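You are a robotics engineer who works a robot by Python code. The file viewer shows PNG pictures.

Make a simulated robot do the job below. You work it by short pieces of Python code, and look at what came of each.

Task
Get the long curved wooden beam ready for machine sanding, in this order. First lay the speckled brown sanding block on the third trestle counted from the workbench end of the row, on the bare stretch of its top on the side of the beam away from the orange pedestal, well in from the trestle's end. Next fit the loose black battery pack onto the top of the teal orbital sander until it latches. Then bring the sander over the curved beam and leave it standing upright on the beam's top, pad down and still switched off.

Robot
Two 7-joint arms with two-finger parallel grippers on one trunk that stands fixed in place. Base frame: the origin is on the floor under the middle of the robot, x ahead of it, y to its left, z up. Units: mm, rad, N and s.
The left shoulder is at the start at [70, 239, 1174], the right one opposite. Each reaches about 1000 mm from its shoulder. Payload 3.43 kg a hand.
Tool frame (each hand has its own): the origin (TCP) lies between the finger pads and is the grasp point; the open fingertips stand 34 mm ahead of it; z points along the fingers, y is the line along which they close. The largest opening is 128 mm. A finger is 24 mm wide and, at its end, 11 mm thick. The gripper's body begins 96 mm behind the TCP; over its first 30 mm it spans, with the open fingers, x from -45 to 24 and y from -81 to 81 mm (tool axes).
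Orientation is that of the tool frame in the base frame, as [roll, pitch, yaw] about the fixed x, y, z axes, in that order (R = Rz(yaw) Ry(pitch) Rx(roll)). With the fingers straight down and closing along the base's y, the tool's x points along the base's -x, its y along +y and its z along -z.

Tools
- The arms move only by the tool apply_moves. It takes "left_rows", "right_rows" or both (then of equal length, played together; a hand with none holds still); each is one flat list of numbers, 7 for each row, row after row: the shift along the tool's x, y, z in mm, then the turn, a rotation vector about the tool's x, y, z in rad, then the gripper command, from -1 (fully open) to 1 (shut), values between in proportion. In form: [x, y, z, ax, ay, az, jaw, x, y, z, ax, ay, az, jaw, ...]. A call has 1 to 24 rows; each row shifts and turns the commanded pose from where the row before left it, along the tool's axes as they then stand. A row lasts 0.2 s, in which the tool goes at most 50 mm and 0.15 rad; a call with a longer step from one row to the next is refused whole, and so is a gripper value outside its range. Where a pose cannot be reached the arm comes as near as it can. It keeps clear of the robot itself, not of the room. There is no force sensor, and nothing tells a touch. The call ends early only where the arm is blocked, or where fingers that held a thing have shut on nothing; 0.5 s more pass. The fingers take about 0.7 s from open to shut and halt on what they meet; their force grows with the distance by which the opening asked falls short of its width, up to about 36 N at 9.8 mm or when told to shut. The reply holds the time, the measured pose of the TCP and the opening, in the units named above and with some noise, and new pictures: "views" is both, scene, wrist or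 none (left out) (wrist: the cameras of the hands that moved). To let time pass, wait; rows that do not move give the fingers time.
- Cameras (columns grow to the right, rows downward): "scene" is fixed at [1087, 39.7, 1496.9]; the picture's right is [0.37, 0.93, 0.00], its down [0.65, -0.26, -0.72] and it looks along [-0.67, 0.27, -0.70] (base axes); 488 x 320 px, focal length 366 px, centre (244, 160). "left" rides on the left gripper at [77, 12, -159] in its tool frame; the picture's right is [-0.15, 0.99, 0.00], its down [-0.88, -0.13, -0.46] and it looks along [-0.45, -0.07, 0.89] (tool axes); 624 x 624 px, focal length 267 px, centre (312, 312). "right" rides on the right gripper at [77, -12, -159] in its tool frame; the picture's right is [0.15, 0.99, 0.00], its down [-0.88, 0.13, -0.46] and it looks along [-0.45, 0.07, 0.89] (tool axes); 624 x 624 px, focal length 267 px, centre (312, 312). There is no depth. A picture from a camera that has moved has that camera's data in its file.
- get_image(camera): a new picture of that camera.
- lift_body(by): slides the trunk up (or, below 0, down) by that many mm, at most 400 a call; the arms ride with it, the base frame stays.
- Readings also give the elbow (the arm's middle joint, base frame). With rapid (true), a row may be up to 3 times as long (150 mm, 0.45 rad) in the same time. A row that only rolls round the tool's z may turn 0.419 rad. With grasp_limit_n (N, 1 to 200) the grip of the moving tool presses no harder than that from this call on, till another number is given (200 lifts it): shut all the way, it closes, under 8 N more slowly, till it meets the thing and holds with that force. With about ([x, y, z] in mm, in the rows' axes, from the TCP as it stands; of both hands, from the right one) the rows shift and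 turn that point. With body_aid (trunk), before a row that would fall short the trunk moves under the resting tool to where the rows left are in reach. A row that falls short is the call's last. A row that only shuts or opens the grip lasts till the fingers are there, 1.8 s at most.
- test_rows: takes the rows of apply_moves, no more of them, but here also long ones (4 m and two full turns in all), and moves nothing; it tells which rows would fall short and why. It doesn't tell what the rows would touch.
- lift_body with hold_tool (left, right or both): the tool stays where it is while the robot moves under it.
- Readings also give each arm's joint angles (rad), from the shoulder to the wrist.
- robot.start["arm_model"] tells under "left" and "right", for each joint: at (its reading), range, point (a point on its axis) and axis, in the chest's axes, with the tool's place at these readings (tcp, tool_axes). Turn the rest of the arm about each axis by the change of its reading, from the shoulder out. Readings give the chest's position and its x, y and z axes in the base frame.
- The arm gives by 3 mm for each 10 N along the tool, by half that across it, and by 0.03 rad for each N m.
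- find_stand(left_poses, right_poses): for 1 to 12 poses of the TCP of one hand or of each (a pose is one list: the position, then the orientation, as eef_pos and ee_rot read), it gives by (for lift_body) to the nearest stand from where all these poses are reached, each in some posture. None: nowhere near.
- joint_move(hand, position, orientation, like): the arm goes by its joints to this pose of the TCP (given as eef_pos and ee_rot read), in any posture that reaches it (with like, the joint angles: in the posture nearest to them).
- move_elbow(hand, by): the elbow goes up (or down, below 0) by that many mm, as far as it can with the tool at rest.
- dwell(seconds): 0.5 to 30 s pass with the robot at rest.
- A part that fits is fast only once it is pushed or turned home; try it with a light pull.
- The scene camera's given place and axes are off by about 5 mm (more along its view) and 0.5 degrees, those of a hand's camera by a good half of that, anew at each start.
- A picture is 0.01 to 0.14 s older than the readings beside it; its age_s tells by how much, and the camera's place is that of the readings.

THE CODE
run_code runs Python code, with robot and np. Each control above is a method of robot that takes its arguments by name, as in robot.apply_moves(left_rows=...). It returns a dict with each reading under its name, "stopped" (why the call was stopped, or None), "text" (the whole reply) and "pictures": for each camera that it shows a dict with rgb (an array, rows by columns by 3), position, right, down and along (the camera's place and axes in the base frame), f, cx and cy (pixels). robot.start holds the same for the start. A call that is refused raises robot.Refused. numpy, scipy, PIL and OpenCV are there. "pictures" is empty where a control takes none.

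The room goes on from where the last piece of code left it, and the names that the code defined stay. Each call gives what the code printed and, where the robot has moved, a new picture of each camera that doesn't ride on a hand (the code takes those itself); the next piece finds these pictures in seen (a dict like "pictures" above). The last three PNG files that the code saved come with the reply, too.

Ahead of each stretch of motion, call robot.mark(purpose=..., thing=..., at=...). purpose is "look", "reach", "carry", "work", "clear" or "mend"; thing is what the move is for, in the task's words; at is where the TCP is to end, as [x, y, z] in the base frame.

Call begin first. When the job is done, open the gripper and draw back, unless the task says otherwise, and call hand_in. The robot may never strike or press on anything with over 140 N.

Request:
begin()

```text
The code runs in /workdir/runs/start0.
t: 0.0
left_eef_pos: [462.8, 568.6, 1091.1]
left_ee_rot: [-3.141, 0.0, 3.141]
left_gripper_width: 127.9
left_joint angles: [-0.15, 1.963, 0.195, 1.803, 1.953, -1.511, 0.291]
left_elbow: [125.3, 633.3, 1338.9]
right_eef_pos: [517.2, 77.5, 1045.1]
right_ee_rot: [-3.139, -0.002, -3.141]
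right_gripper_width: 128.2
right_joint angles: [1.714, 0.124, -1.447, 1.719, -1.412, 1.688, -1.529]
right_elbow: [494.0, -261.4, 1238.9]
trunk travel left (down, up): [-654.0, 286.0]
chest position: [4.1, 2.4, 1174.4]
chest axes: [[1.0, 0.0, -0.0035], [0.0, 1.0, -0.0022], [0.0035, 0.0022, 1.0]]
at 0 s; pictures: scene
```

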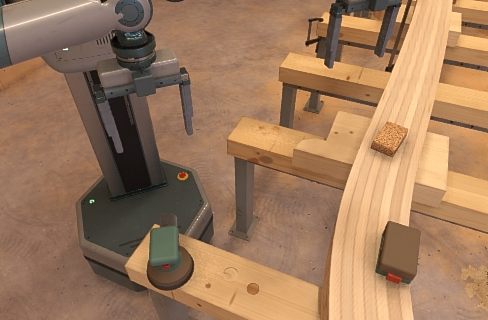

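```python
from PIL import Image
import json
print(robot.start.keys())
print(robot.start['arm_model'])
def save(p,name,scale=1):
    im=Image.fromarray(np.asarray(p['rgb']).astype(np.uint8))
    if scale!=1: im=im.resize((int(im.width*scale),int(im.height*scale)),Image.LANCZOS)
    im.save(name)
P={}
for c in ['scene','left','right']:
    r=robot.get_image(camera=c)
    P[c]=r['pictures'][c]
    print({k:v for k,v in P[c].items() if k!='rgb'})
save(P['scene'],'scene.png',3)
save(P['left'],'left.png',1.6)
save(P['right'],'right.png',1.6)
```

```text
dict_keys(['stopped', 'text', 't', 'left_eef_pos', 'left_ee_rot', 'left_gripper_width', 'left_joint angles', 'left_elbow', 'right_eef_pos', 'right_ee_rot', 'right_gripper_width', 'right_joint angles', 'right_elbow', 'trunk travel left (down, up)', 'chest position', 'chest axes', 'pictures', 'arm_model'])
{'left': {'at': [-0.14923, 1.96297, 0.19583, 1.80345, 1.95337, -1.51198, 0.29095], 'range': [[-1.15192, 2.96706], [-0.40143, 2.56563], [-2.56563, 2.56563], [0.03491, 2.51327], [-2.86234, 2.86234], [-2.00713, 2.00713], [-3.00197, 3.00197]], 'point': [[65.9, 160.7, 1.0], [65.9, 236.8, 1.1], [73.0, 355.5, 50.0], [122.2, 629.9, 165.1], [234.5, 628.0, 171.7], [453.6, 562.6, 159.5], [454.0, 562.9, 104.5]], 'axis': [[0.0, -1.0, -0.0022], [0.9894, 0.0003, -0.1452], [-0.0555, -0.9233, -0.3801], [0.0609, 0.3769, -0.9243], [-0.957, 0.2853, 0.0532], [-0.286, -0.9582, -0.0057], [-0.0069, -0.0039, 1.0]], 'slides': [False, False, False, False, False, False, False], 'tcp': [455.2, 563.6, -76.5], 'tool_axes': [[-1.0, -0.0009, -0.0069], [-0.0009, 1.0, 0.0039], [0.0069, 0.0039, -1.0]]}, 'right': {'at': [1.71339, 0.12374, -1.4474, 1.71845, -1.41145, 1.68704, -1.52891], 'range': [[-1.15192, 2.96706], [-0.40143, 2.56563], [-2.56563, 2.56563], [0.03491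, 2.51327], [-2.86234, 2.86234], [-2.00713, 2.00713], [-3.00197, 3.00197]], 'point': [[65.9, -165.9, 0.2], [65.9, -242.1, 0.1], [192.1, -258.0, 18.6], [489.9, -262.9, 66.5], [517.5, -155.4, 84.6], [507.9, 71.7, 111.9], [508.2, 71.9, 56.9]], 'axis': [[0.0, -1.0, -0.0022], [0.1456, 0.0022, -0.9893], [0.9818, -0.1238, 0.1442], [-0.1595, -0.1243, 0.9793], [-0.0422, 0.992, 0.1191], [-0.9991, -0.0418, -0.0061], [0.0059, 0.0034, -1.0]], 'slides': [False, False, False, False, False, False, False], 'tcp': [509.3, 72.5, -124.1], 'tool_axes': [[-1.0, 0.0001, -0.0059], [0.0001, 1.0, 0.0034], [0.0059, 0.0034, -1.0]]}}
{'position': array([1087. ,   39.7, 1496.9]), 'right': array([0.3716, 0.9284, 0.    ]), 'down': array([ 0.6469, -0.2589, -0.7172]), 'along': array([-0.6659,  0.2665, -0.6968]), 'f': 366.0, 'cx': 244.0, 'cy': 160.0, 'age_s': 0.083}
{'position': array([ 386.3,  579.3, 1249.7]), 'right': array([ 0.1469,  0.9892, -0.0013]), 'down': array([ 0.8802, -0.1301,  0.4566]), 'along': array([ 0.4514, -0.0682, -0.8897]), 'f': 267.1, 'cx': 312.0, 'cy': 312.0, 'age_s': 0.095}
{'position': array([ 440. ,   65.5, 1203.4]), 'right': array([-1.467e-01,  9.891e-01, -5.000e-04]), 'down': array([0.8807, 0.1308, 0.4553]), 'along': array([ 0.4504,  0.0664, -0.8904]), 'f': 267.1, 'cx': 312.0, 'cy': 312.0, 'age_s': 0.089}
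at 0 s; pictures: scene.png, left.png, right.png
```

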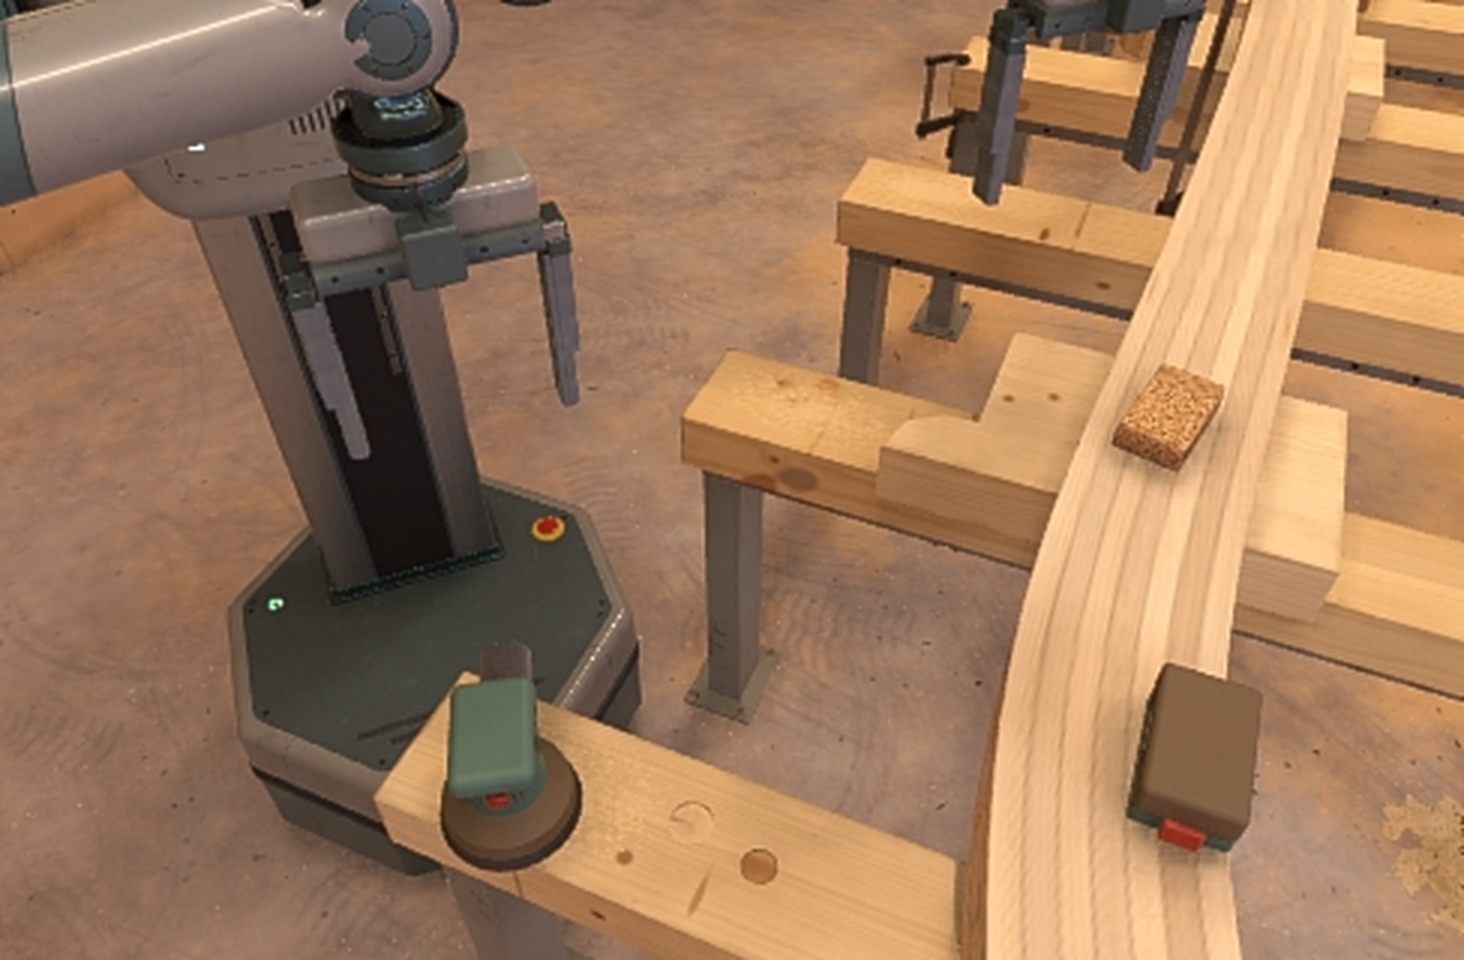

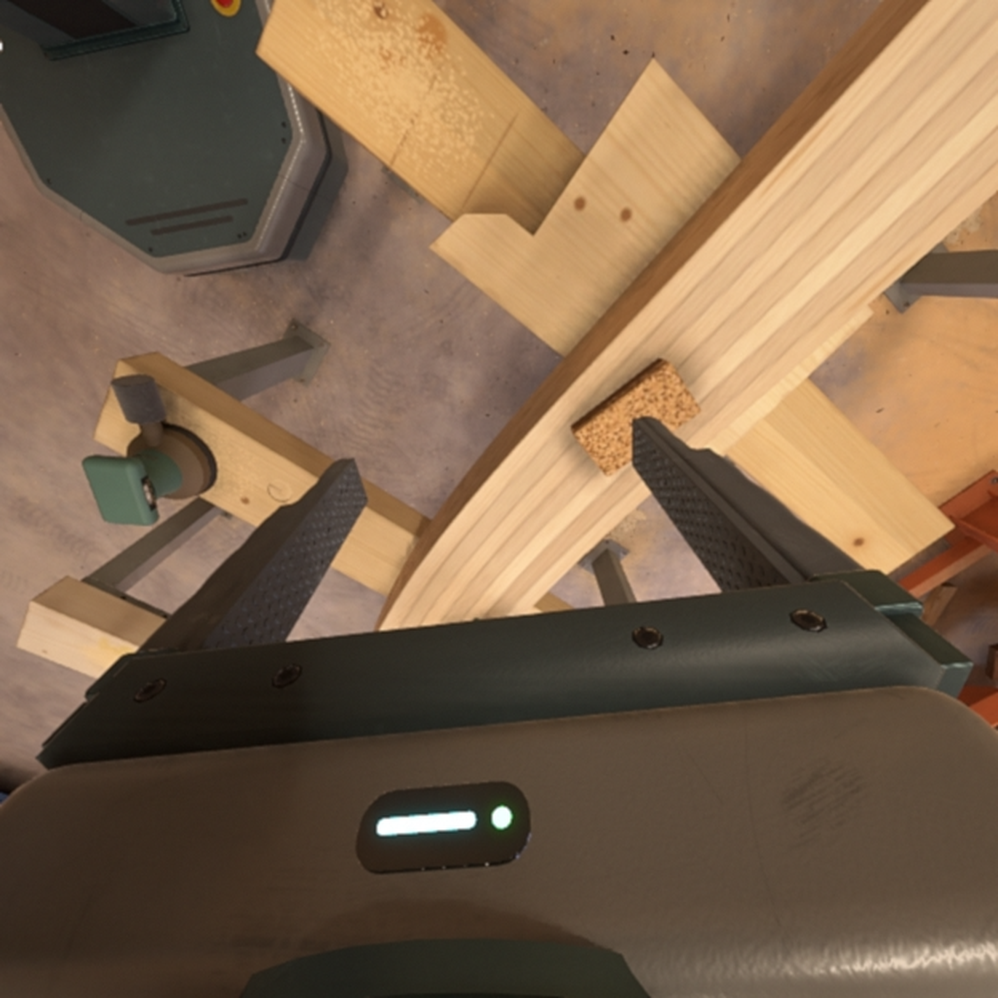

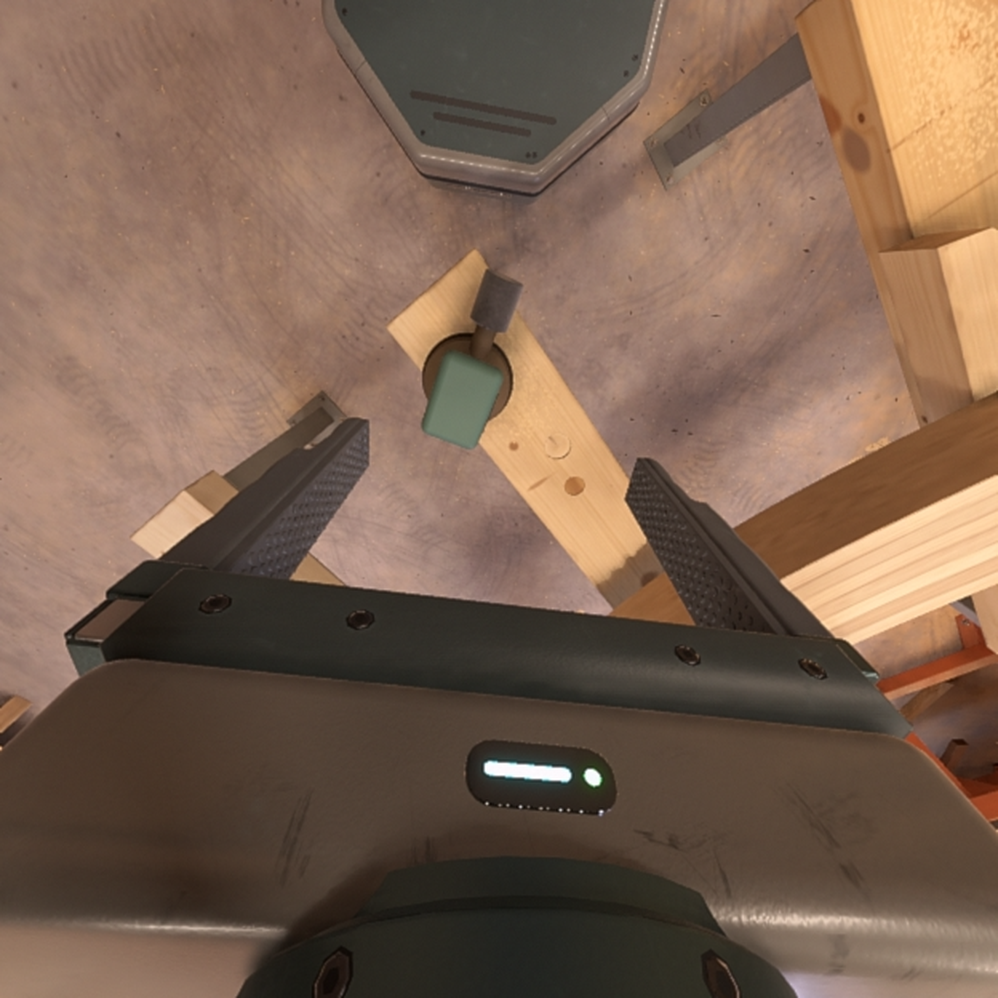

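```python
from scipy.spatial.transform import Rotation as Rot
from PIL import ImageDraw
def ray(p,u,v):
    d=np.array(p['along'])+np.array(p['right'])*(u-p['cx'])/p['f']+np.array(p['down'])*(v-p['cy'])/p['f']
    return np.array(p['position'],float),d/np.linalg.norm(d)
def atz(p,u,v,z):
    o,d=ray(p,u,v); return o+d*(z-o[2])/d[2]
def proj(p,X):
    d=np.array(X,float)-p['position']; a=d@p['along']
    return np.array([p['cx']+p['f']*(d@p['right'])/a,p['cy']+p['f']*(d@p['down'])/a])
def tri(*obs):
    A=np.zeros((3,3));b=np.zeros(3)
    for p,u,v in obs:
        o,d=ray(p,u,v);M=np.eye(3)-np.outer(d,d);A+=M;b+=M@o
    X=np.linalg.solve(A,b)
    return X.round(1),[(proj(p,X)-[u,v]).round(1) for p,u,v in obs]
def crop(p,box,name,s=8,grid=10):
    im=Image.fromarray(np.asarray(p['rgb']).astype(np.uint8)).crop(box)
    im=im.resize((im.width*s,im.height*s),Image.BICUBIC)
    d=ImageDraw.Draw(im)
    if grid:
        for u in range(-(-box[0]//grid)*grid,box[2],grid):
            d.line([((u-box[0])*s,0),((u-box[0])*s,8)],fill='cyan');d.text(((u-box[0])*s+2,8),str(u),fill='cyan')
        for v in range(-(-box[1]//grid)*grid,box[3],grid):
            d.line([(0,(v-box[1])*s),(8,(v-box[1])*s)],fill='cyan');d.text((10,(v-box[1])*s-4),str(v),fill='cyan')
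    if name: im.save(name)
    return im
S,L,R=P['scene'],P['left'],P['right']
print('Tc near corner top', tri((S,682/3,417/3),(L,257/1.6,52/1.6),(R,826/1.6,-3/1.6)))
print('Tb corner a', tri((S,376/3,800/3),(L,95/1.6,437/1.6),(R,387/1.6,326/1.6)))
print('Tb corner b', tri((S,465/3,673/3),(L,119/1.6,361/1.6),(R,475/1.6,249/1.6)))
print('Tb knot', tri((S,625/3,857/3),(L,245/1.6,500/1.6),(R,513/1.6,446/1.6)))
print('shim corner', tri((S,880/3,447/3),(L,430/1.6,246/1.6),(R,936/1.6,250/1.6)))
print('shim knot', tri((S,1008/3,398/3),(L,580/1.6,203/1.6)))
print('block corner', tri((S,1164/3,365/3),(L,667/1.6,361/1.6)))
print('block corner', tri((S,1224/3,384/3),(L,700/1.6,409/1.6)))
crop(S,(350,100,430,180),'a.png',12)
crop(S,(360,205,440,300),'b.png',10)
crop(S,(125,200,215,300),'c.png',10)
```

```text
Tc near corner top (array([139.3, 350.9, 621.3]), [array([-0.8,  2.8]), array([0.6, 5.8]), array([ 12.9, -13.6])])
Tb corner a (array([509.5, -67.2, 622.6]), [array([-0.3, -0.1]), array([0.6, 0.8]), array([ 0.3, -0.9])])
Tb corner b (array([409.4,  33.9, 627.4]), [array([-0.2,  0.4]), array([-0.2,  0.7]), array([ 0.9, -1.3])])
Tb knot (array([644. , 117.8, 626.1]), [array([-0.9,  0.4]), array([0. , 0.3]), array([ 1.1, -0.2])])
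shim corner (array([343.2, 506.7, 700.6]), [array([-0.4,  1.4]), array([-0.4,  0.9]), array([ 4.8, -2.3])])
shim knot (array([328.3, 673.2, 711.2]), [array([-0.2, -0. ]), array([0.4, 0.2])])
block corner (array([474.7, 722.1, 849.4]), [array([-1.2,  0.2]), array([2.1, 1. ])])
block corner (array([522.4, 752.4, 853. ]), [array([-1. ,  0.3]), array([1.7, 0.7])])
at 0 s; pictures: a.png, b.png, c.png
```

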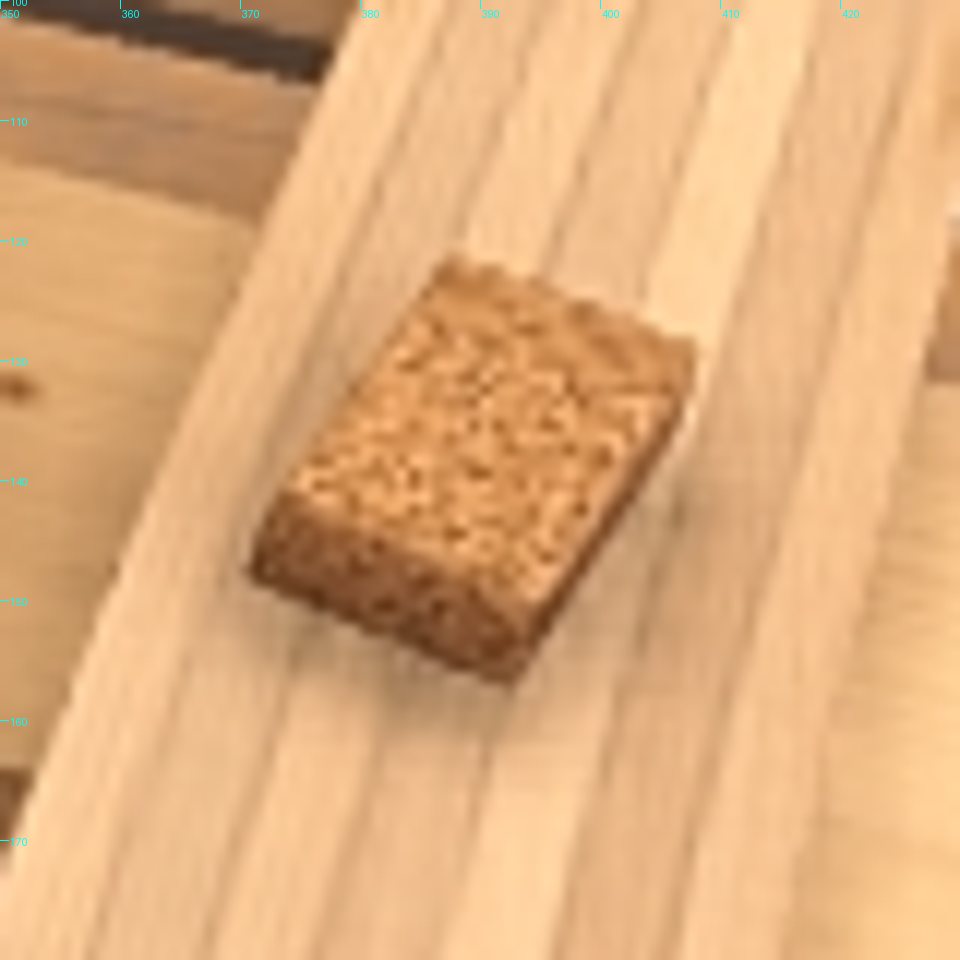

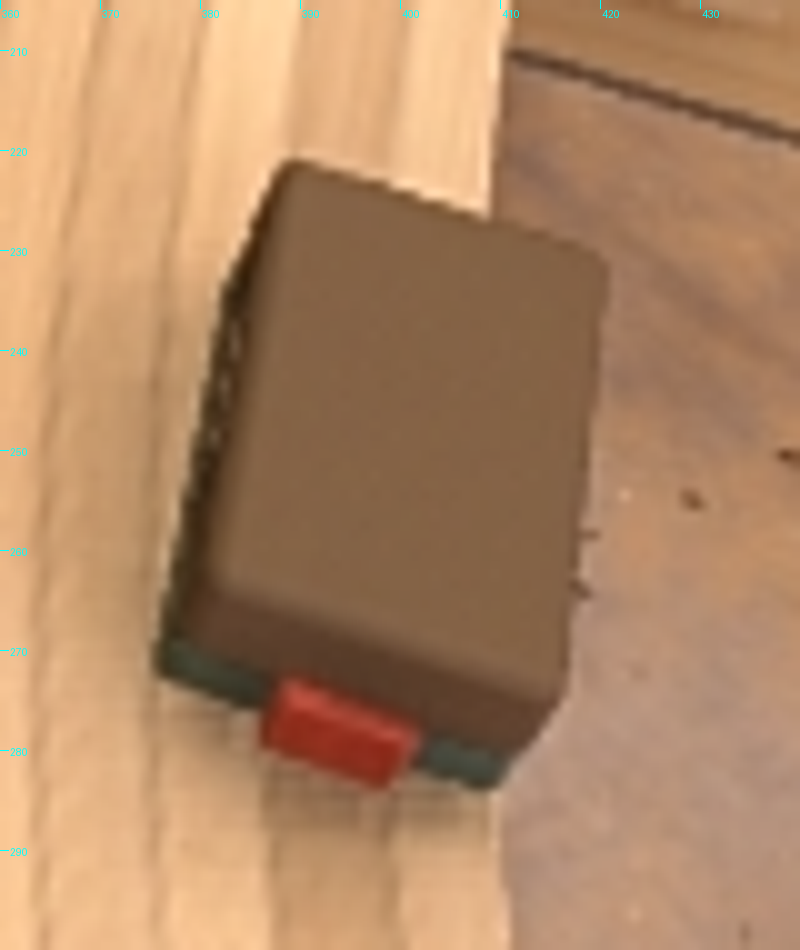

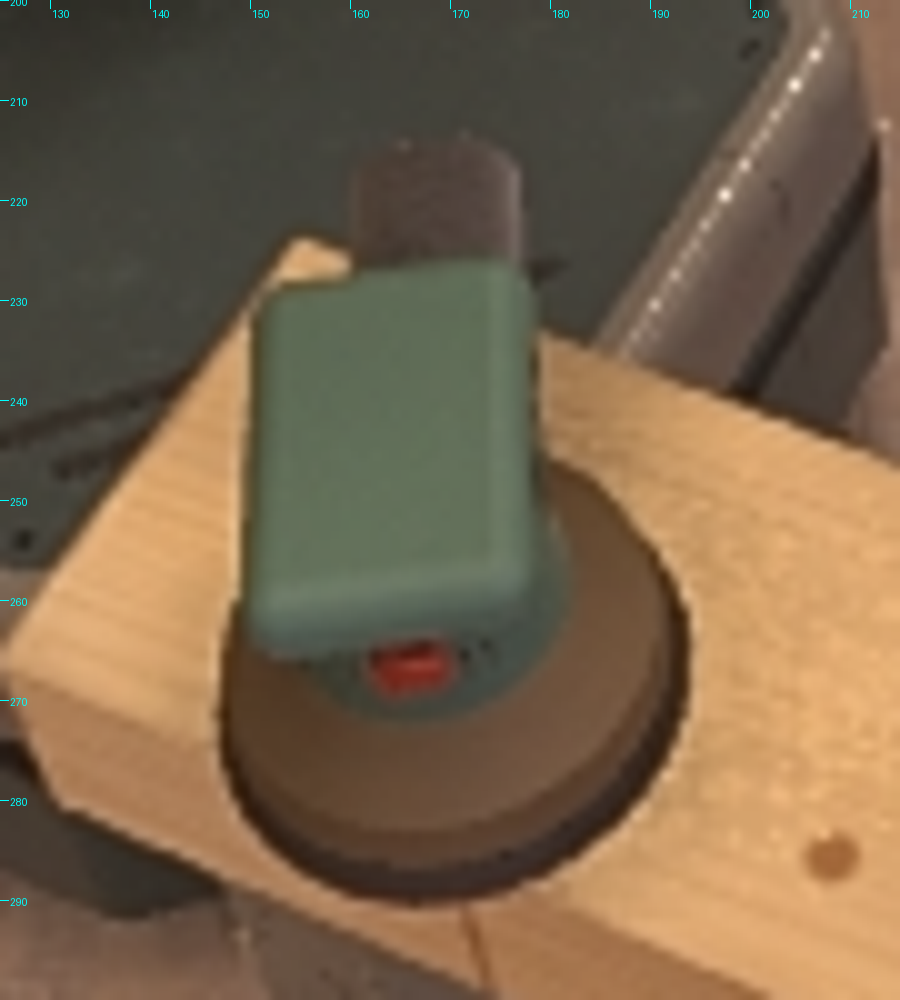

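```python
crop(L,(40,220,150,340),'a.png',9)
crop(R,(240,150,350,300),'b.png',7)
crop(L,(345,210,455,310),'c.png',9)
```

```text
at 0 s; pictures: a.png, b.png, c.png
```

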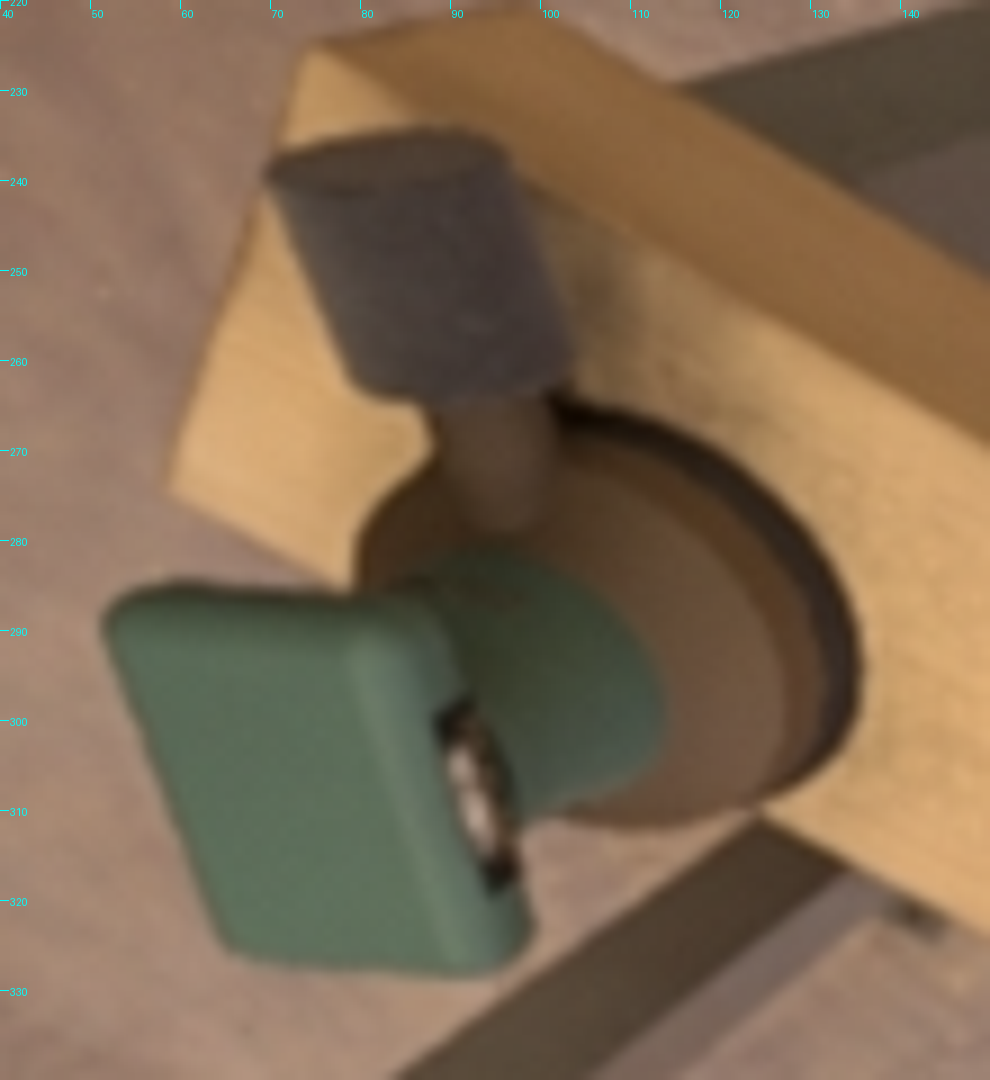

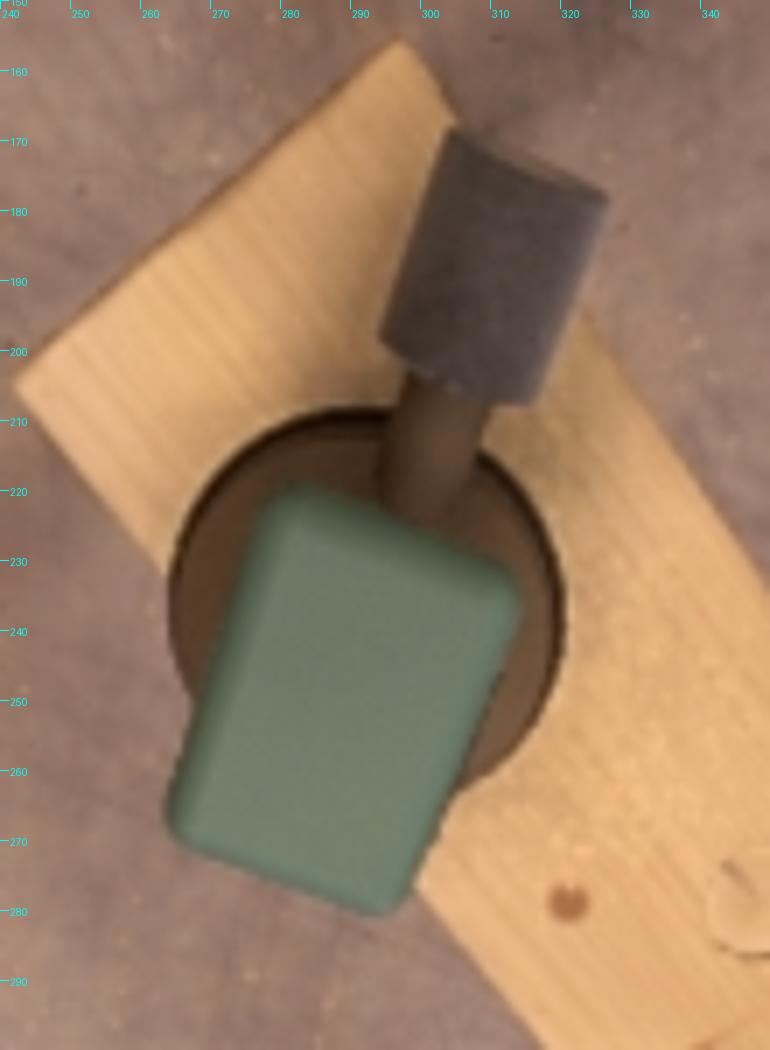

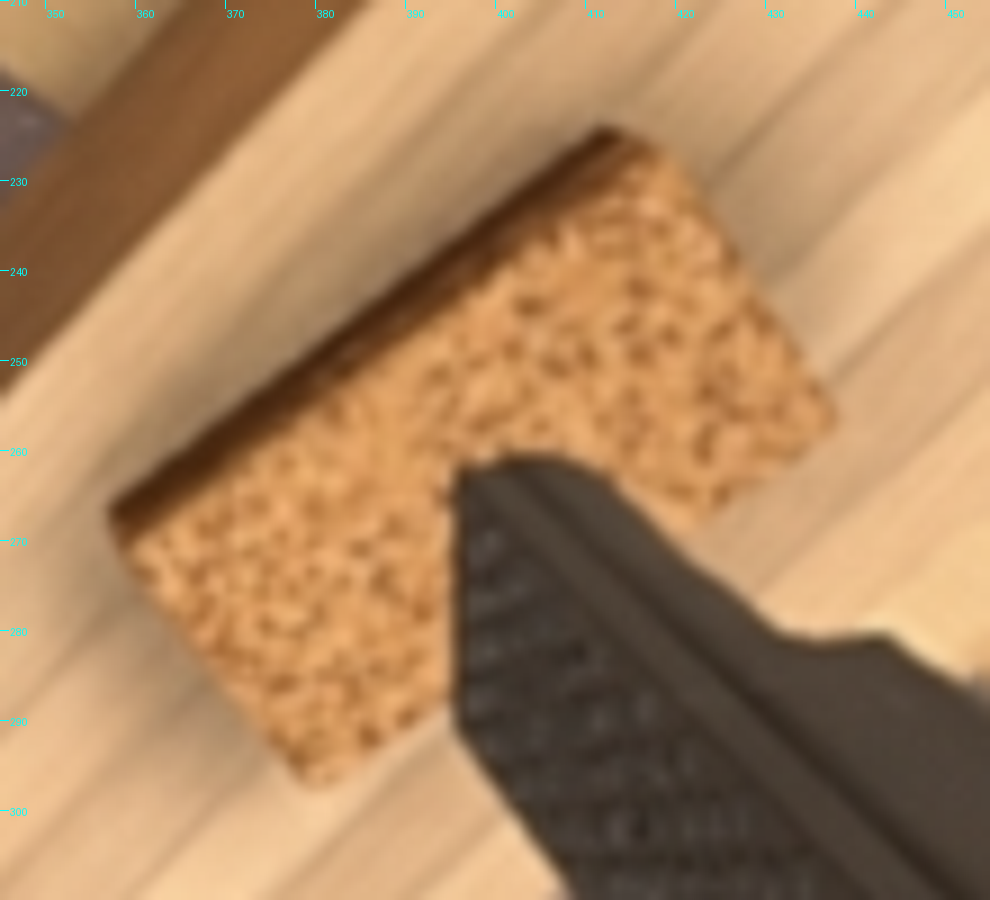

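```python
sc=[(386.5,121.3),(408.2,128.3),(394.5,152),(373,141.7)]
lc=[(417,226),(438.3,256),(379.5,298.3),(359.5,270.5)]
B=[]
for a,b in zip(sc,lc):
    t=tri((S,*a),(L,*b));print(t);B.append(t[0])
B=np.array(B);print(B.mean(0),[np.linalg.norm(B[i]-B[i-1]) for i in range(4)])
print('bottom',tri((S,370.7,148),(L,356.8,266.3)))
for n,(u,v) in dict(c1=(682,417),c2=(730,348),c3=(885,468),c4=(978,415),d1=(838,200),d2=(868,157),e1=(952,68),e2=(972,38)).items():
    print(n,atz(S,u/3,v/3,626).round())
for n,(u,v) in dict(a1=(18,648),a2=(32,602),c1=(257,52),c3=(452,220),c4=(586,155),cfar1=(955,527),cfar2=(890,575)).items():
    print(n,atz(L,u/1.6,v/1.6,626).round())
for n,(u,v) in dict(a1=(131,537),a2=(186,490),x=(0,710)).items():
    print(n,atz(R,u/1.6,v/1.6,626).round(), ray(R,u/1.6,v/1.6)[1])
crop(L,(0,340,140,520),'a.png',5,20)
crop(R,(0,380,100,500),'b.png',7,20)
crop(S,(150,0,488,110),'c.png',4,20)
```

```text
(array([473.7, 719.7, 851.2]), [array([-0.5,  0.1]), array([0.8, 0.3])])
(array([523.1, 753.4, 852.3]), [array([-0.8,  0.2]), array([1.4, 0.6])])
(array([582.9, 663.5, 845.9]), [array([-0.4,  0.1]), array([0.6, 0.3])])
(array([529.6, 633.9, 847.9]), [array([-0.5,  0. ]), array([0.8, 0.4])])
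[527.325 692.625 849.325] [np.float64(102.45652736648854), np.float64(59.81019979903092), np.float64(108.16196189049083), np.float64(61.00040983468879)]
bottom (array([529.7, 633. , 825.5]), [array([-0.5,  0. ]), array([0.7, 0.4])])
c1 [131. 357. 626.]
c2 [ 25. 462. 626.]
c3 [302. 544. 626.]
c4 [261. 692. 626.]
d1 [-260.  755.  626.]
d2 [-365.  860.  626.]
e1 [-612. 1159.  626.]
e2 [-716. 1264.  626.]
a1 [ 893. -470.  626.]
a2 [ 789. -367.  626.]
c1 [134. 354. 626.]
c3 [313. 531. 626.]
c4 [273. 697. 626.]
cfar1 [ 868. 1288.  626.]
cfar2 [ 958. 1206.  626.]
a1 [ 885. -461.  626.] [ 0.49489857 -0.58524579 -0.64231049]
a2 [ 786. -359.  626.] [ 0.43465506 -0.53332481 -0.72569941]
x [1357. -824.  626.] [ 0.65406413 -0.63441793 -0.41196361]
at 0 s; pictures: a.png, b.png, c.png
```

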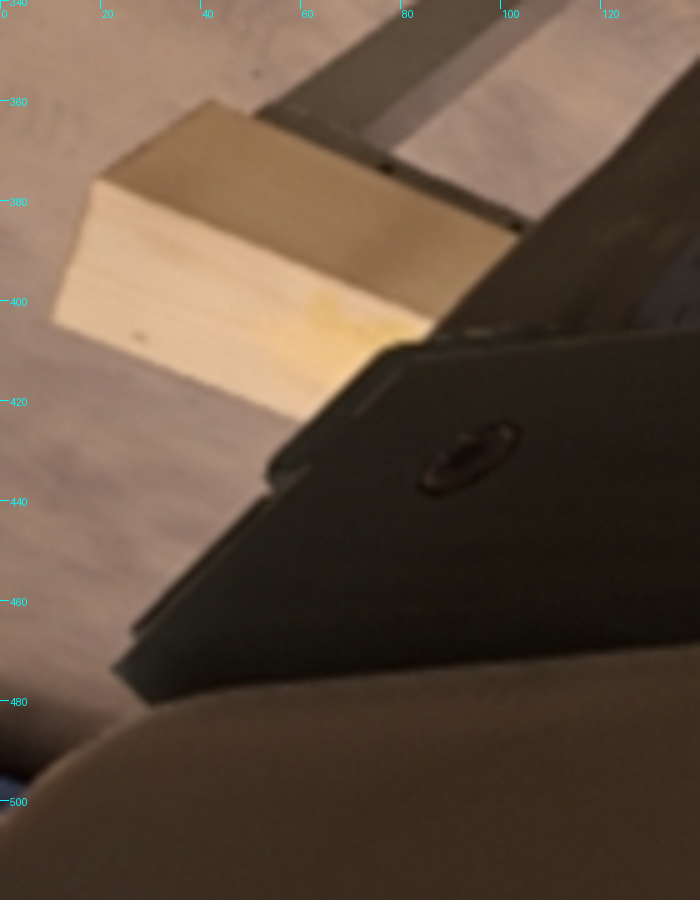

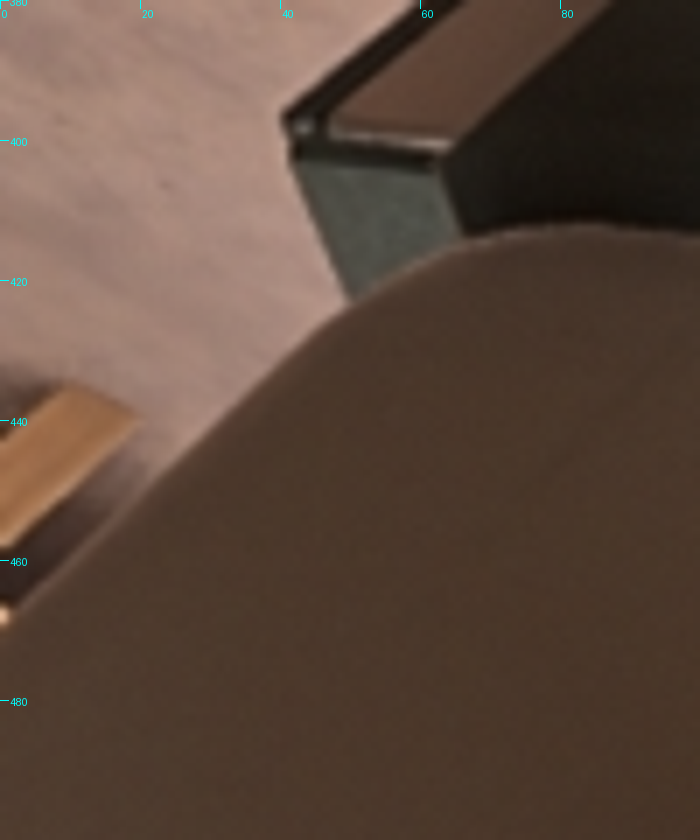

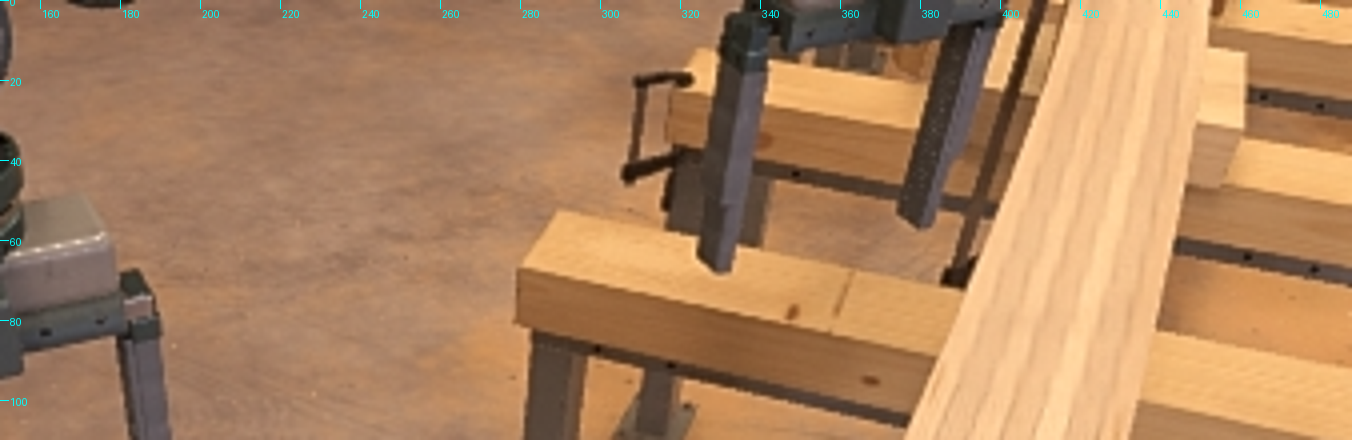

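```python
np.set_printoptions(suppress=True,precision=3,linewidth=150)
for u,v in [(375.5,272.3),(410,284.3)]: print('bot',atz(S,u,v,824).round())
for z in (870,880,890):
    print(z,[atz(S,u,v,z).round() for u,v in [(388,220.3),(421.3,230.3),(416.5,275.5),(380.5,264.5)]])
# sander top corners: rear-right, rear-left, front-left, front-right
sc=[(151.5,229),(176,226),(176,258),(150.5,260)]
lc=[(52,289),(81,291),(92,327),(65,325.5)]
rc=[(280,221),(314,234),(296,280.5),(264,269)]
for a,b,c in zip(sc,lc,rc): print(tri((S,*a),(L,*b),(R,*c)))
print('pad',atz(R,292.5,237,632),atz(S,170.3,268,632))
print('beam edges')
for u,v in [(1248,0),(1150,275),(1080,440),(1020,610),(995,760),(985,950),(1355,0),(1300,330),(1245,550),(1228,660),(1240,950)]: print((u,v),atz(S,u/3,v/3,824).round())
print('orange',atz(L,960/1.6,520/1.6,50),atz(R,970/1.6,630/1.6,50))
print('blue',atz(L,0,497,100), 'leg', atz(R,14,437,0))
print('next trestle would be at',proj(R,[1168,-760,626]),proj(R,[1268,-860,626]),proj(R,[1280,-750,0]),proj(L,[1280,-750,0]))
```

```text
bot [842. 422. 824.]
bot [888. 469. 824.]
870 [array([769., 493., 870.]), array([815., 540., 870.]), array([892., 462., 870.]), array([849., 414., 870.])]
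880 [array([774., 486., 880.]), array([820., 532., 880.]), array([895., 456., 880.]), array([853., 408., 880.])]
890 [array([779., 478., 890.]), array([824., 524., 890.]), array([899., 449., 890.]), array([856., 402., 890.])]
(array([512.7,  24.2, 746.2]), [array([0. , 0.4]), array([-0.7,  0.2]), array([ 0.7, -0.4])])
(array([525.5,  82. , 746.5]), [array([-0.3,  0.1]), array([0. , 0.1]), array([ 0.4, -0.1])])
(array([610.7,  60.5, 745.5]), [array([-0.2, -0.5]), array([1.1, 0.9]), array([-0.4, -0.9])])
(array([596.8,   4. , 747.4]), [array([-0.4,  0.2]), array([-0. ,  0.7]), array([ 0.7, -0.8])])
pad [559.989  41.628 632.   ] [563.51   42.704 632.   ]
beam edges
(1248, 0) [-272. 1472.  824.]
(1150, 275) [316. 839. 824.]
(1080, 440) [513. 612. 824.]
(1020, 610) [664. 452. 824.]
(995, 760) [772. 363. 824.]
(985, 950) [884. 287. 824.]
(1355, 0) [-208. 1631.  824.]
(1300, 330) [455. 919. 824.]
(1245, 550) [678. 659. 824.]
(1228, 660) [763. 571. 824.]
(1240, 950) [941. 432. 824.]
orange [1287.422 1949.097   50.   ] [1296.825 1900.986   50.   ]
blue [ 2174.293 -2061.713   100.   ] leg [ 2264.802 -1669.831     0.   ]
next trestle would be at [ -1.183 403.709] [-23.362 423.705] [134.168 328.307] [115.403 376.693]
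at 0 s; pictures: none, as the robot has not moved
```

```python
from scipy.spatial.transform import Slerp
last=robot.start
def meas(h,r=None):
    r=r or last
    return np.array(r[h+'_eef_pos'],float),Rot.from_euler('xyz',r[h+'_ee_rot'])
cmd={h:meas(h) for h in ('left','right')}
DOWN=Rot.from_matrix(np.array([[-1,0,0],[0,1,0],[0,0,-1.]]))
def ori(yaw,pitch=0):  # yaw: azimuth of the tool's -x; pitch: fingers lean toward that azimuth
    return Rot.from_euler('z',yaw,degrees=True)*Rot.from_euler('y',-pitch,degrees=True)*DOWN
def rows_from(p0,R0,poses,jaws):
    rows=[]
    if np.isscalar(jaws): jaws=[jaws]*len(poses)
    for (p,Rr),j in zip(poses,jaws):
        rows+=list(R0.inv().apply(np.array(p)-p0))+list((R0.inv()*Rr).as_rotvec())+[j]
        p0,R0=np.array(p,float),Rr
    return [float(x) for x in rows]
def line(p0,R0,p1,R1,step=40,astep=0.12,n=None):
    p1=np.array(p1,float)
    n=n or max(1,int(np.ceil(max(np.linalg.norm(p1-p0)/step,(R0.inv()*R1).magnitude()/astep))))
    sl=Slerp([0,1],Rot.concatenate([R0,R1]))
    return [(p0+(p1-p0)*t,sl(t)) for t in np.arange(1,n+1)/n]
def curve(p0,R0,pts,R1,step=40,astep=0.12,rad=60,rspan=(0,1)):
    W=[np.array(p0,float)]+[np.array(p,float) for p in pts]; D=[W[0]]
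    for i in range(1,len(W)-1):
        a,b,c=W[i-1:i+2]; la,lc=np.linalg.norm(a-b),np.linalg.norm(c-b)
        s=b+(a-b)/la*min(rad,la/2); e=b+(c-b)/lc*min(rad,lc/2)
        D+=[(1-t)**2*s+2*t*(1-t)*b+t*t*e for t in np.linspace(0,1,20)]
    D.append(W[-1]);D=np.array(D);s=np.r_[0,np.cumsum(np.linalg.norm(np.diff(D,axis=0),axis=1))]
    n=int(np.ceil(max(s[-1]/step,(R0.inv()*R1).magnitude()/astep/(rspan[1]-rspan[0]))))
    sl=Slerp([0,1],Rot.concatenate([R0,R1]))
    return [(np.array([np.interp(t*s[-1],s,D[:,k]) for k in range(3)]),sl(np.clip((t-rspan[0])/(rspan[1]-rspan[0]),0,1))) for t in np.arange(1,n+1)/n]
def jaw(w): return 1-2*w/128
def go(h,poses,jaws,views='wrist',**kw):
    global last
    r=robot.apply_moves(**{h+'_rows':rows_from(*cmd[h],poses,jaws)},views=views,**kw)
    last=r;cmd[h]=(np.array(poses[-1][0],float),poses[-1][1])
    p,Rm=meas(h)
    print('t',r['t'],'stopped',r['stopped'],'pos',p,'err',(p-cmd[h][0]).round(1),'rot err',(Rm*cmd[h][1].inv()).as_rotvec().round(3),'w',r[h+'_gripper_width'],'elbow',r[h+'_elbow'],'q',r[h+'_joint angles'])
    if r['stopped']: print(r['text'])
    return r
def test(h,poses):
    print(robot.test_rows(**{h+'_rows':rows_from(*cmd[h],poses,-1)})['text'])
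CAM={}
for h in ('left','right'):
    p,Rm=meas(h,robot.start);c=P[h]
    CAM[h]={'position':Rm.inv().apply(c['position']-p),**{k:Rm.inv().apply(c[k]) for k in('right','down','along')}}
def camat(h,p,Rm):
    return {'position':np.array(p)+Rm.apply(CAM[h]['position']),**{k:Rm.apply(CAM[h][k]) for k in('right','down','along')},'f':267.1,'cx':312,'cy':312}
for p,y,pt in [((500,-290,900),5,40),((500,-290,900),0,40),((490,-260,880),0,35),((480,-250,860),3,40)]:
    c=camat('right',p,ori(y,pt))
    print(p,y,pt,c['position'].round(),[proj(c,X).round() for X in [(561,43,746),(510,50,800),(2265,-1670,0),(2265,-1670,850),(2000,-2000,850)]])
    test('right',line(*cmd['right'],p,ori(y,pt)))
test('left',[((527,693,960),ori(-58)),((527,693,862),ori(-58)),((527,693,940),ori(-58)),((200,530,900),ori(-45)),((200,530,665),ori(-45)),((200,530,950),ori(-45)),((836,468,1000),ori(-45)),((836,468,865),ori(-45)),((836,468,950),ori(-45)),((561,43,900),ori(-14)),((561,43,785),ori(-14)),((561,43,1050),ori(-14)),((650,575,1050),ori(-45))])
```

```text
(500, -290, 900) 5 40 [ 341. -316.  971.] [array([568., 259.]), array([642., 278.]), array([ 88., 256.]), array([ 29., 375.]), array([-89., 358.])]
right hand would fall short: row 9, 10 (row 9: joint 4 at its end (1 is at the shoulder); short by 40.0 mm and 0.07 rad; the last pose is in reach with the trunk moved by 50.0 mm; with body_aid the robot looks for a place from which the rows are in reach)
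(500, -290, 900) 0 40 [ 339. -302.  971.] [array([598., 246.]), array([684., 262.]), array([119., 269.]), array([ 70., 381.]), array([-28., 367.])]
right hand would fall short: row 9, 10 (row 9: joint 4 at its end (1 is at the shoulder); short by 40.0 mm and 0.07 rad; the last pose is in reach with the trunk moved by 50.0 mm; with body_aid the robot looks for a place from which the rows are in reach)
(490, -260, 880) 0 35 [ 336. -272.  965.] [array([563., 272.]), array([641., 287.]), array([112., 293.]), array([ 53., 409.]), array([-50., 396.])]
right hand would fall short: row 9, 10 (row 9: joint 4 at its end (1 is at the shoulder); short by 9.0 mm and 0.017 rad; the last pose is in reach with the trunk moved by 50.0 mm; with body_aid the robot looks for a place from which the rows are in reach)
(480, -250, 860) 3 40 [ 320. -271.  931.] [array([544., 285.]), array([613., 310.]), array([ 95., 267.]), array([ 38., 384.]), array([-73., 370.])]
right hand would fall short: row 8, 9, 10 (row 8: joint 4 at its end (1 is at the shoulder); short by 15.0 mm and 0.035 rad; the last pose is in reach with the trunk moved by 50.0 mm; with body_aid the robot looks for a place from which the rows are in reach)
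left hand would fall short: row 7, 8, 9, 10, 11, 12, 13 (row 7: joint 1, 2 at its end (1 is at the shoulder); short by 84.0 mm and 0.0 rad; another posture of the arm reaches the last pose; with body_aid the robot looks for a place from which the rows are in reach)
at 0 s; pictures: scene
```

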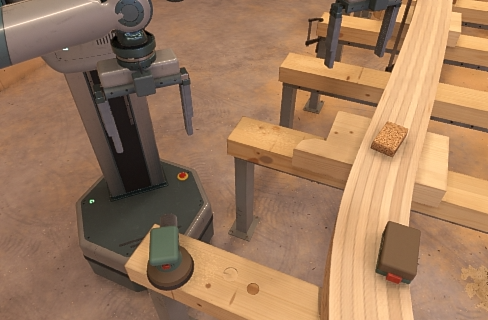

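```python
from scipy.optimize import least_squares
AM=robot.start['arm_model']
def fk(h,q,chest=None,full=False):
    m=AM[h];Rr=np.eye(3);t=np.zeros(3);pts=[]
    for i in range(7):
        a=np.array(m['axis'][i]);a=a/np.linalg.norm(a);p=np.array(m['point'][i])
        pts.append(Rr@p+t)
        Ri=Rot.from_rotvec(a*(q[i]-m['at'][i])).as_matrix()
        t=Rr@(p-Ri@p)+t;Rr=Rr@Ri
    C=np.array(last['chest axes']).T;c=np.array(last['chest position'],float)
    if chest is not None:c[2]=chest
    p=C@(Rr@np.array(m['tcp'])+t)+c;Rm=Rot.from_matrix(C@Rr@np.array(m['tool_axes']).T)
    return (p,Rm,np.array(pts)@C.T+c) if full else (p,Rm)
def ik(h,p,Rm,q0,chest=None,w=0.5):
    rg=np.array(AM[h]['range'])
    def f(q):
        a,b=fk(h,q,chest);return np.r_[a-p,300*(b*Rm.inv()).as_rotvec(),w*(q-q0)]
    s=least_squares(f,np.clip(q0,rg[:,0]+.03,rg[:,1]-.03),bounds=(rg[:,0]+.02,rg[:,1]-.02))
    return s.x,np.linalg.norm(s.fun[:6])
print(fk('left',last['left_joint angles'],full=True))
rng=np.random.default_rng(0);rg=np.array(AM['left']['range'])
for name,p,Rm in [('block',(527,693,862),ori(-58)),('place',(200,530,665),ori(-45)),('bat',(836,468,865),ori(-45)),('sander',(561,43,785),ori(-14))]:
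    print(name)
    for k in range(6):
        q,e=ik('left',np.array(p),Rm,np.array(last['left_joint angles']) if k==0 else rng.uniform(rg[:,0],rg[:,1]))
        print(q.round(2),round(e,1),fk('left',q,full=True)[2][3].round())
def pl(p,Rm): return [float(x) for x in list(p)+list(Rm.as_euler('xyz'))]
print(robot.find_stand(left_poses=[pl((527,693,862),ori(-58)),pl((200,530,665),ori(-45)),pl((836,468,865),ori(-45)),pl((836,468,950),ori(-45)),pl((561,43,785),ori(-14))])['text'])
```

```text
(array([ 459.124,  566.108, 1094.553]), Rotation.from_matrix(array([[-1.   , -0.002,  0.003],
                            [-0.002,  1.   ,  0.002],
                            [-0.003,  0.002, -1.   ]])), array([[  70.004,  163.102, 1174.816],
       [  70.004,  239.202, 1174.748],
       [  77.313,  358.009, 1223.36 ],
       [ 127.007,  632.668, 1337.629],
       [ 239.339,  630.864, 1343.687],
       [ 458.426,  565.597, 1330.56 ],
       [ 458.616,  565.783, 1275.558]]))
block
[-0.97  1.96  0.4   1.31  1.98 -1.07 -1.12] 0.0 [ 231.  631. 1249.]
[ 2.08  1.24 -2.55  1.31 -1.27  1.15  2.06] 0.0 [ 219.  639. 1227.]
[ 2.08  0.55  2.55  1.31 -2.72 -0.75 -2.08] 0.0 [ 393.  480. 1324.]
[ 1.69  0.26  1.96  1.31 -1.8  -1.2  -2.52] 0.0 [ 475.  379. 1212.]
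[-1.1   1.88  0.66  1.31 -1.3   1.17  2.06] 0.0 [ 216.  641. 1221.]
[ 0.55  0.96  0.04  1.31 -2.31  1.99  1.87] 0.0 [227. 590. 982.]
place
[-0.49  1.71 -0.73  2.18  0.66 -0.58  0.32] 0.0 [ 109.  666. 1197.]
[ 1.47  0.42  2.48  2.18  2.24  0.97 -0.51] 0.0 [ 448.  432. 1109.]
[ 0.31  1.66 -1.44  2.18 -2.39  0.66 -2.98] 0.0 [  72.  669. 1182.]
[ 0.31  1.66 -1.45  2.18 -2.39  0.66 -2.98] 0.0 [  72.  669. 1182.]
[ 0.49  0.85 -0.3   0.05  1.23 -1.55 -1.91] 280.9 [235. 556. 935.]
[-0.46  0.29  0.76  2.18  0.55 -1.95 -1.21] 0.0 [-88. 382. 802.]
bat
[-1.13  2.55  0.4   1.15  2.38 -0.81 -0.7 ] 110.4 [ 410.  469. 1301.]
[ 1.42  0.34 -0.79  0.17  0.83 -1.49 -1.  ] 27.5 [ 480.  362. 1134.]
[ 1.31  0.51 -2.55  0.05 -2.84 -1.21 -1.54] 228.3 [ 434.  431. 1050.]
[ 1.41  0.33 -0.57  0.17 -2.53  1.5   2.12] 27.5 [ 480.  362. 1134.]
[ 1.64  0.34  2.55  0.05  2.84 -1.99  2.98] 703.1 [ 469.  399. 1174.]
[1.47 0.21 1.48 0.17 1.7  1.43 1.97] 27.5 [ 480.  362. 1134.]
sander
[-1.13  2.55  0.75  2.12  1.57 -0.67  1.14] 165.5 [ 412.  461. 1309.]
[ 1.3  -0.38  2.55  0.05  0.49  1.62 -2.98] 170.7 [ 453.   97. 1041.]
[ 0.9   0.28 -1.04  1.73  0.94 -1.91  0.92] 0.0 [408. 329. 926.]
[ 0.83  0.24 -0.95  1.73  0.86 -1.99  0.86] 0.0 [396. 314. 904.]
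[ 1.77  0.21 -2.55  1.43 -0.4   0.64  2.98] 162.6 [ 490.  312. 1230.]
[ 1.31  0.37 -1.63  1.73 -1.84  1.46 -2.01] 0.0 [ 467.  365. 1067.]
by: None
at 0 s; pictures: scene
```

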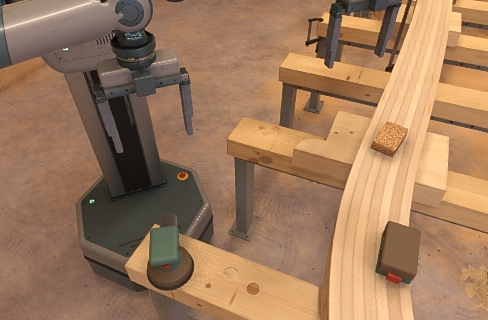

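```python
import cv2
def rect(p,c,az,z,half=(250,150),s=2,name=None,grid=50):
    ex=np.array([np.cos(np.radians(az)),np.sin(np.radians(az)),0]);ey=np.array([-ex[1],ex[0],0])
    a=(np.arange(2*half[0]*s)+.5)/s-half[0];b=half[1]-(np.arange(2*half[1]*s)+.5)/s
    X=np.array([c[0],c[1],z])+a[None,:,None]*ex+b[:,None,None]*ey-p['position']
    d=X@p['along'];u=p['cx']+p['f']*(X@p['right'])/d-.5;v=p['cy']+p['f']*(X@p['down'])/d-.5
    im=Image.fromarray(cv2.remap(np.asarray(p['rgb']).astype(np.uint8),u.astype('f4'),v.astype('f4'),cv2.INTER_CUBIC))
    dr=ImageDraw.Draw(im)
    for g in range(-(half[0]//grid)*grid,half[0]+1,grid):
        dr.text(((g+half[0])*s+2,0),str(g),fill='cyan')
        for k in range(-(half[1]//grid)*grid,half[1]+1,grid):
            x,y=(g+half[0])*s,(half[1]-k)*s
            dr.line([(x-3,y),(x+3,y)],fill='cyan');dr.line([(x,y-3),(x,y+3)],fill='cyan')
            if g==0: dr.text((0,y),str(k),fill='cyan')
    if name: im.save(name)
    return im
def stack(ims,name,vert=True):
    W=max(i.width for i in ims) if vert else sum(i.width for i in ims);H=sum(i.height for i in ims) if vert else max(i.height for i in ims)
    o=Image.new('RGB',(W,H));k=0
    for i in ims:
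        o.paste(i,(0,k) if vert else (k,0));k+=i.height if vert else i.width
    o.save(name)
c=np.array([79,409])+150*np.array([.707,.707])
stack([rect(L,c,45,626,(250,120)),rect(S,c,45,626,(250,120))],'a.png')
stack([rect(L,(600,635),-48,824,(300,110)),rect(S,(600,635),-48,824,(300,110))],'b.png')
for pt in (20,25,30,35):
    print(pt,ik('left',np.array((836,468,865)),ori(-45,pt),np.array([1.4,0.4,-1.5,0.4,1.5,-1.3,-1])),robot.find_stand(left_poses=[pl((836,468,865),ori(-45,pt)),pl((836,468,950),ori(-45,pt)),pl((561,43,785),ori(-14,pt))])['text'])
for p,y,pt in [((540,-300,880),5,40),((530,-290,860),5,40),((540,-300,870),0,40),((560,-320,900),5,40)]:
    c=camat('right',p,ori(y,pt))
    print(p,y,pt,c['position'].round(),[proj(c,X).round() for X in [(561,43,746),(510,50,800),(2265,-1670,0),(2265,-1670,850),(2000,-2000,850)]])
    test('right',line(*cmd['right'],p,ori(y,pt)))
```

```text
20 (array([ 1.427,  0.455, -1.319,  0.173,  1.679, -1.314, -1.129]), np.float64(1.222154205273995)) by: None
25 (array([ 1.381,  0.571, -1.287,  0.396,  1.72 , -1.258, -1.049]), np.float64(0.00035846416577402126)) by: None
30 (array([ 1.341,  0.633, -1.244,  0.498,  1.765, -1.206, -1.042]), np.float64(0.0009247031521542199)) by: None
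35 (array([ 1.299,  0.677, -1.195,  0.56 ,  1.814, -1.159, -1.062]), np.float64(0.001168918224938707)) by: None
(540, -300, 880) 5 40 [ 381. -326.  951.] [array([619., 257.]), array([721., 277.]), array([ 86., 256.]), array([ 24., 378.]), array([-99., 361.])]
every row is in reach
(530, -290, 860) 5 40 [ 371. -316.  931.] [array([607., 275.]), array([705., 301.]), array([ 84., 259.]), array([ 21., 381.]), array([-102.,  365.])]
every row is in reach
(540, -300, 870) 0 40 [ 379. -312.  941.] [array([660., 248.]), array([788., 268.]), array([116., 269.]), array([ 65., 385.]), array([-38., 372.])]
every row is in reach
(560, -320, 900) 5 40 [ 401. -346.  971.] [array([650., 235.]), array([764., 250.]), array([ 88., 252.]), array([ 27., 374.]), array([-96., 356.])]
every row is in reach
at 0 s; pictures: scene, a.png, b.png
```

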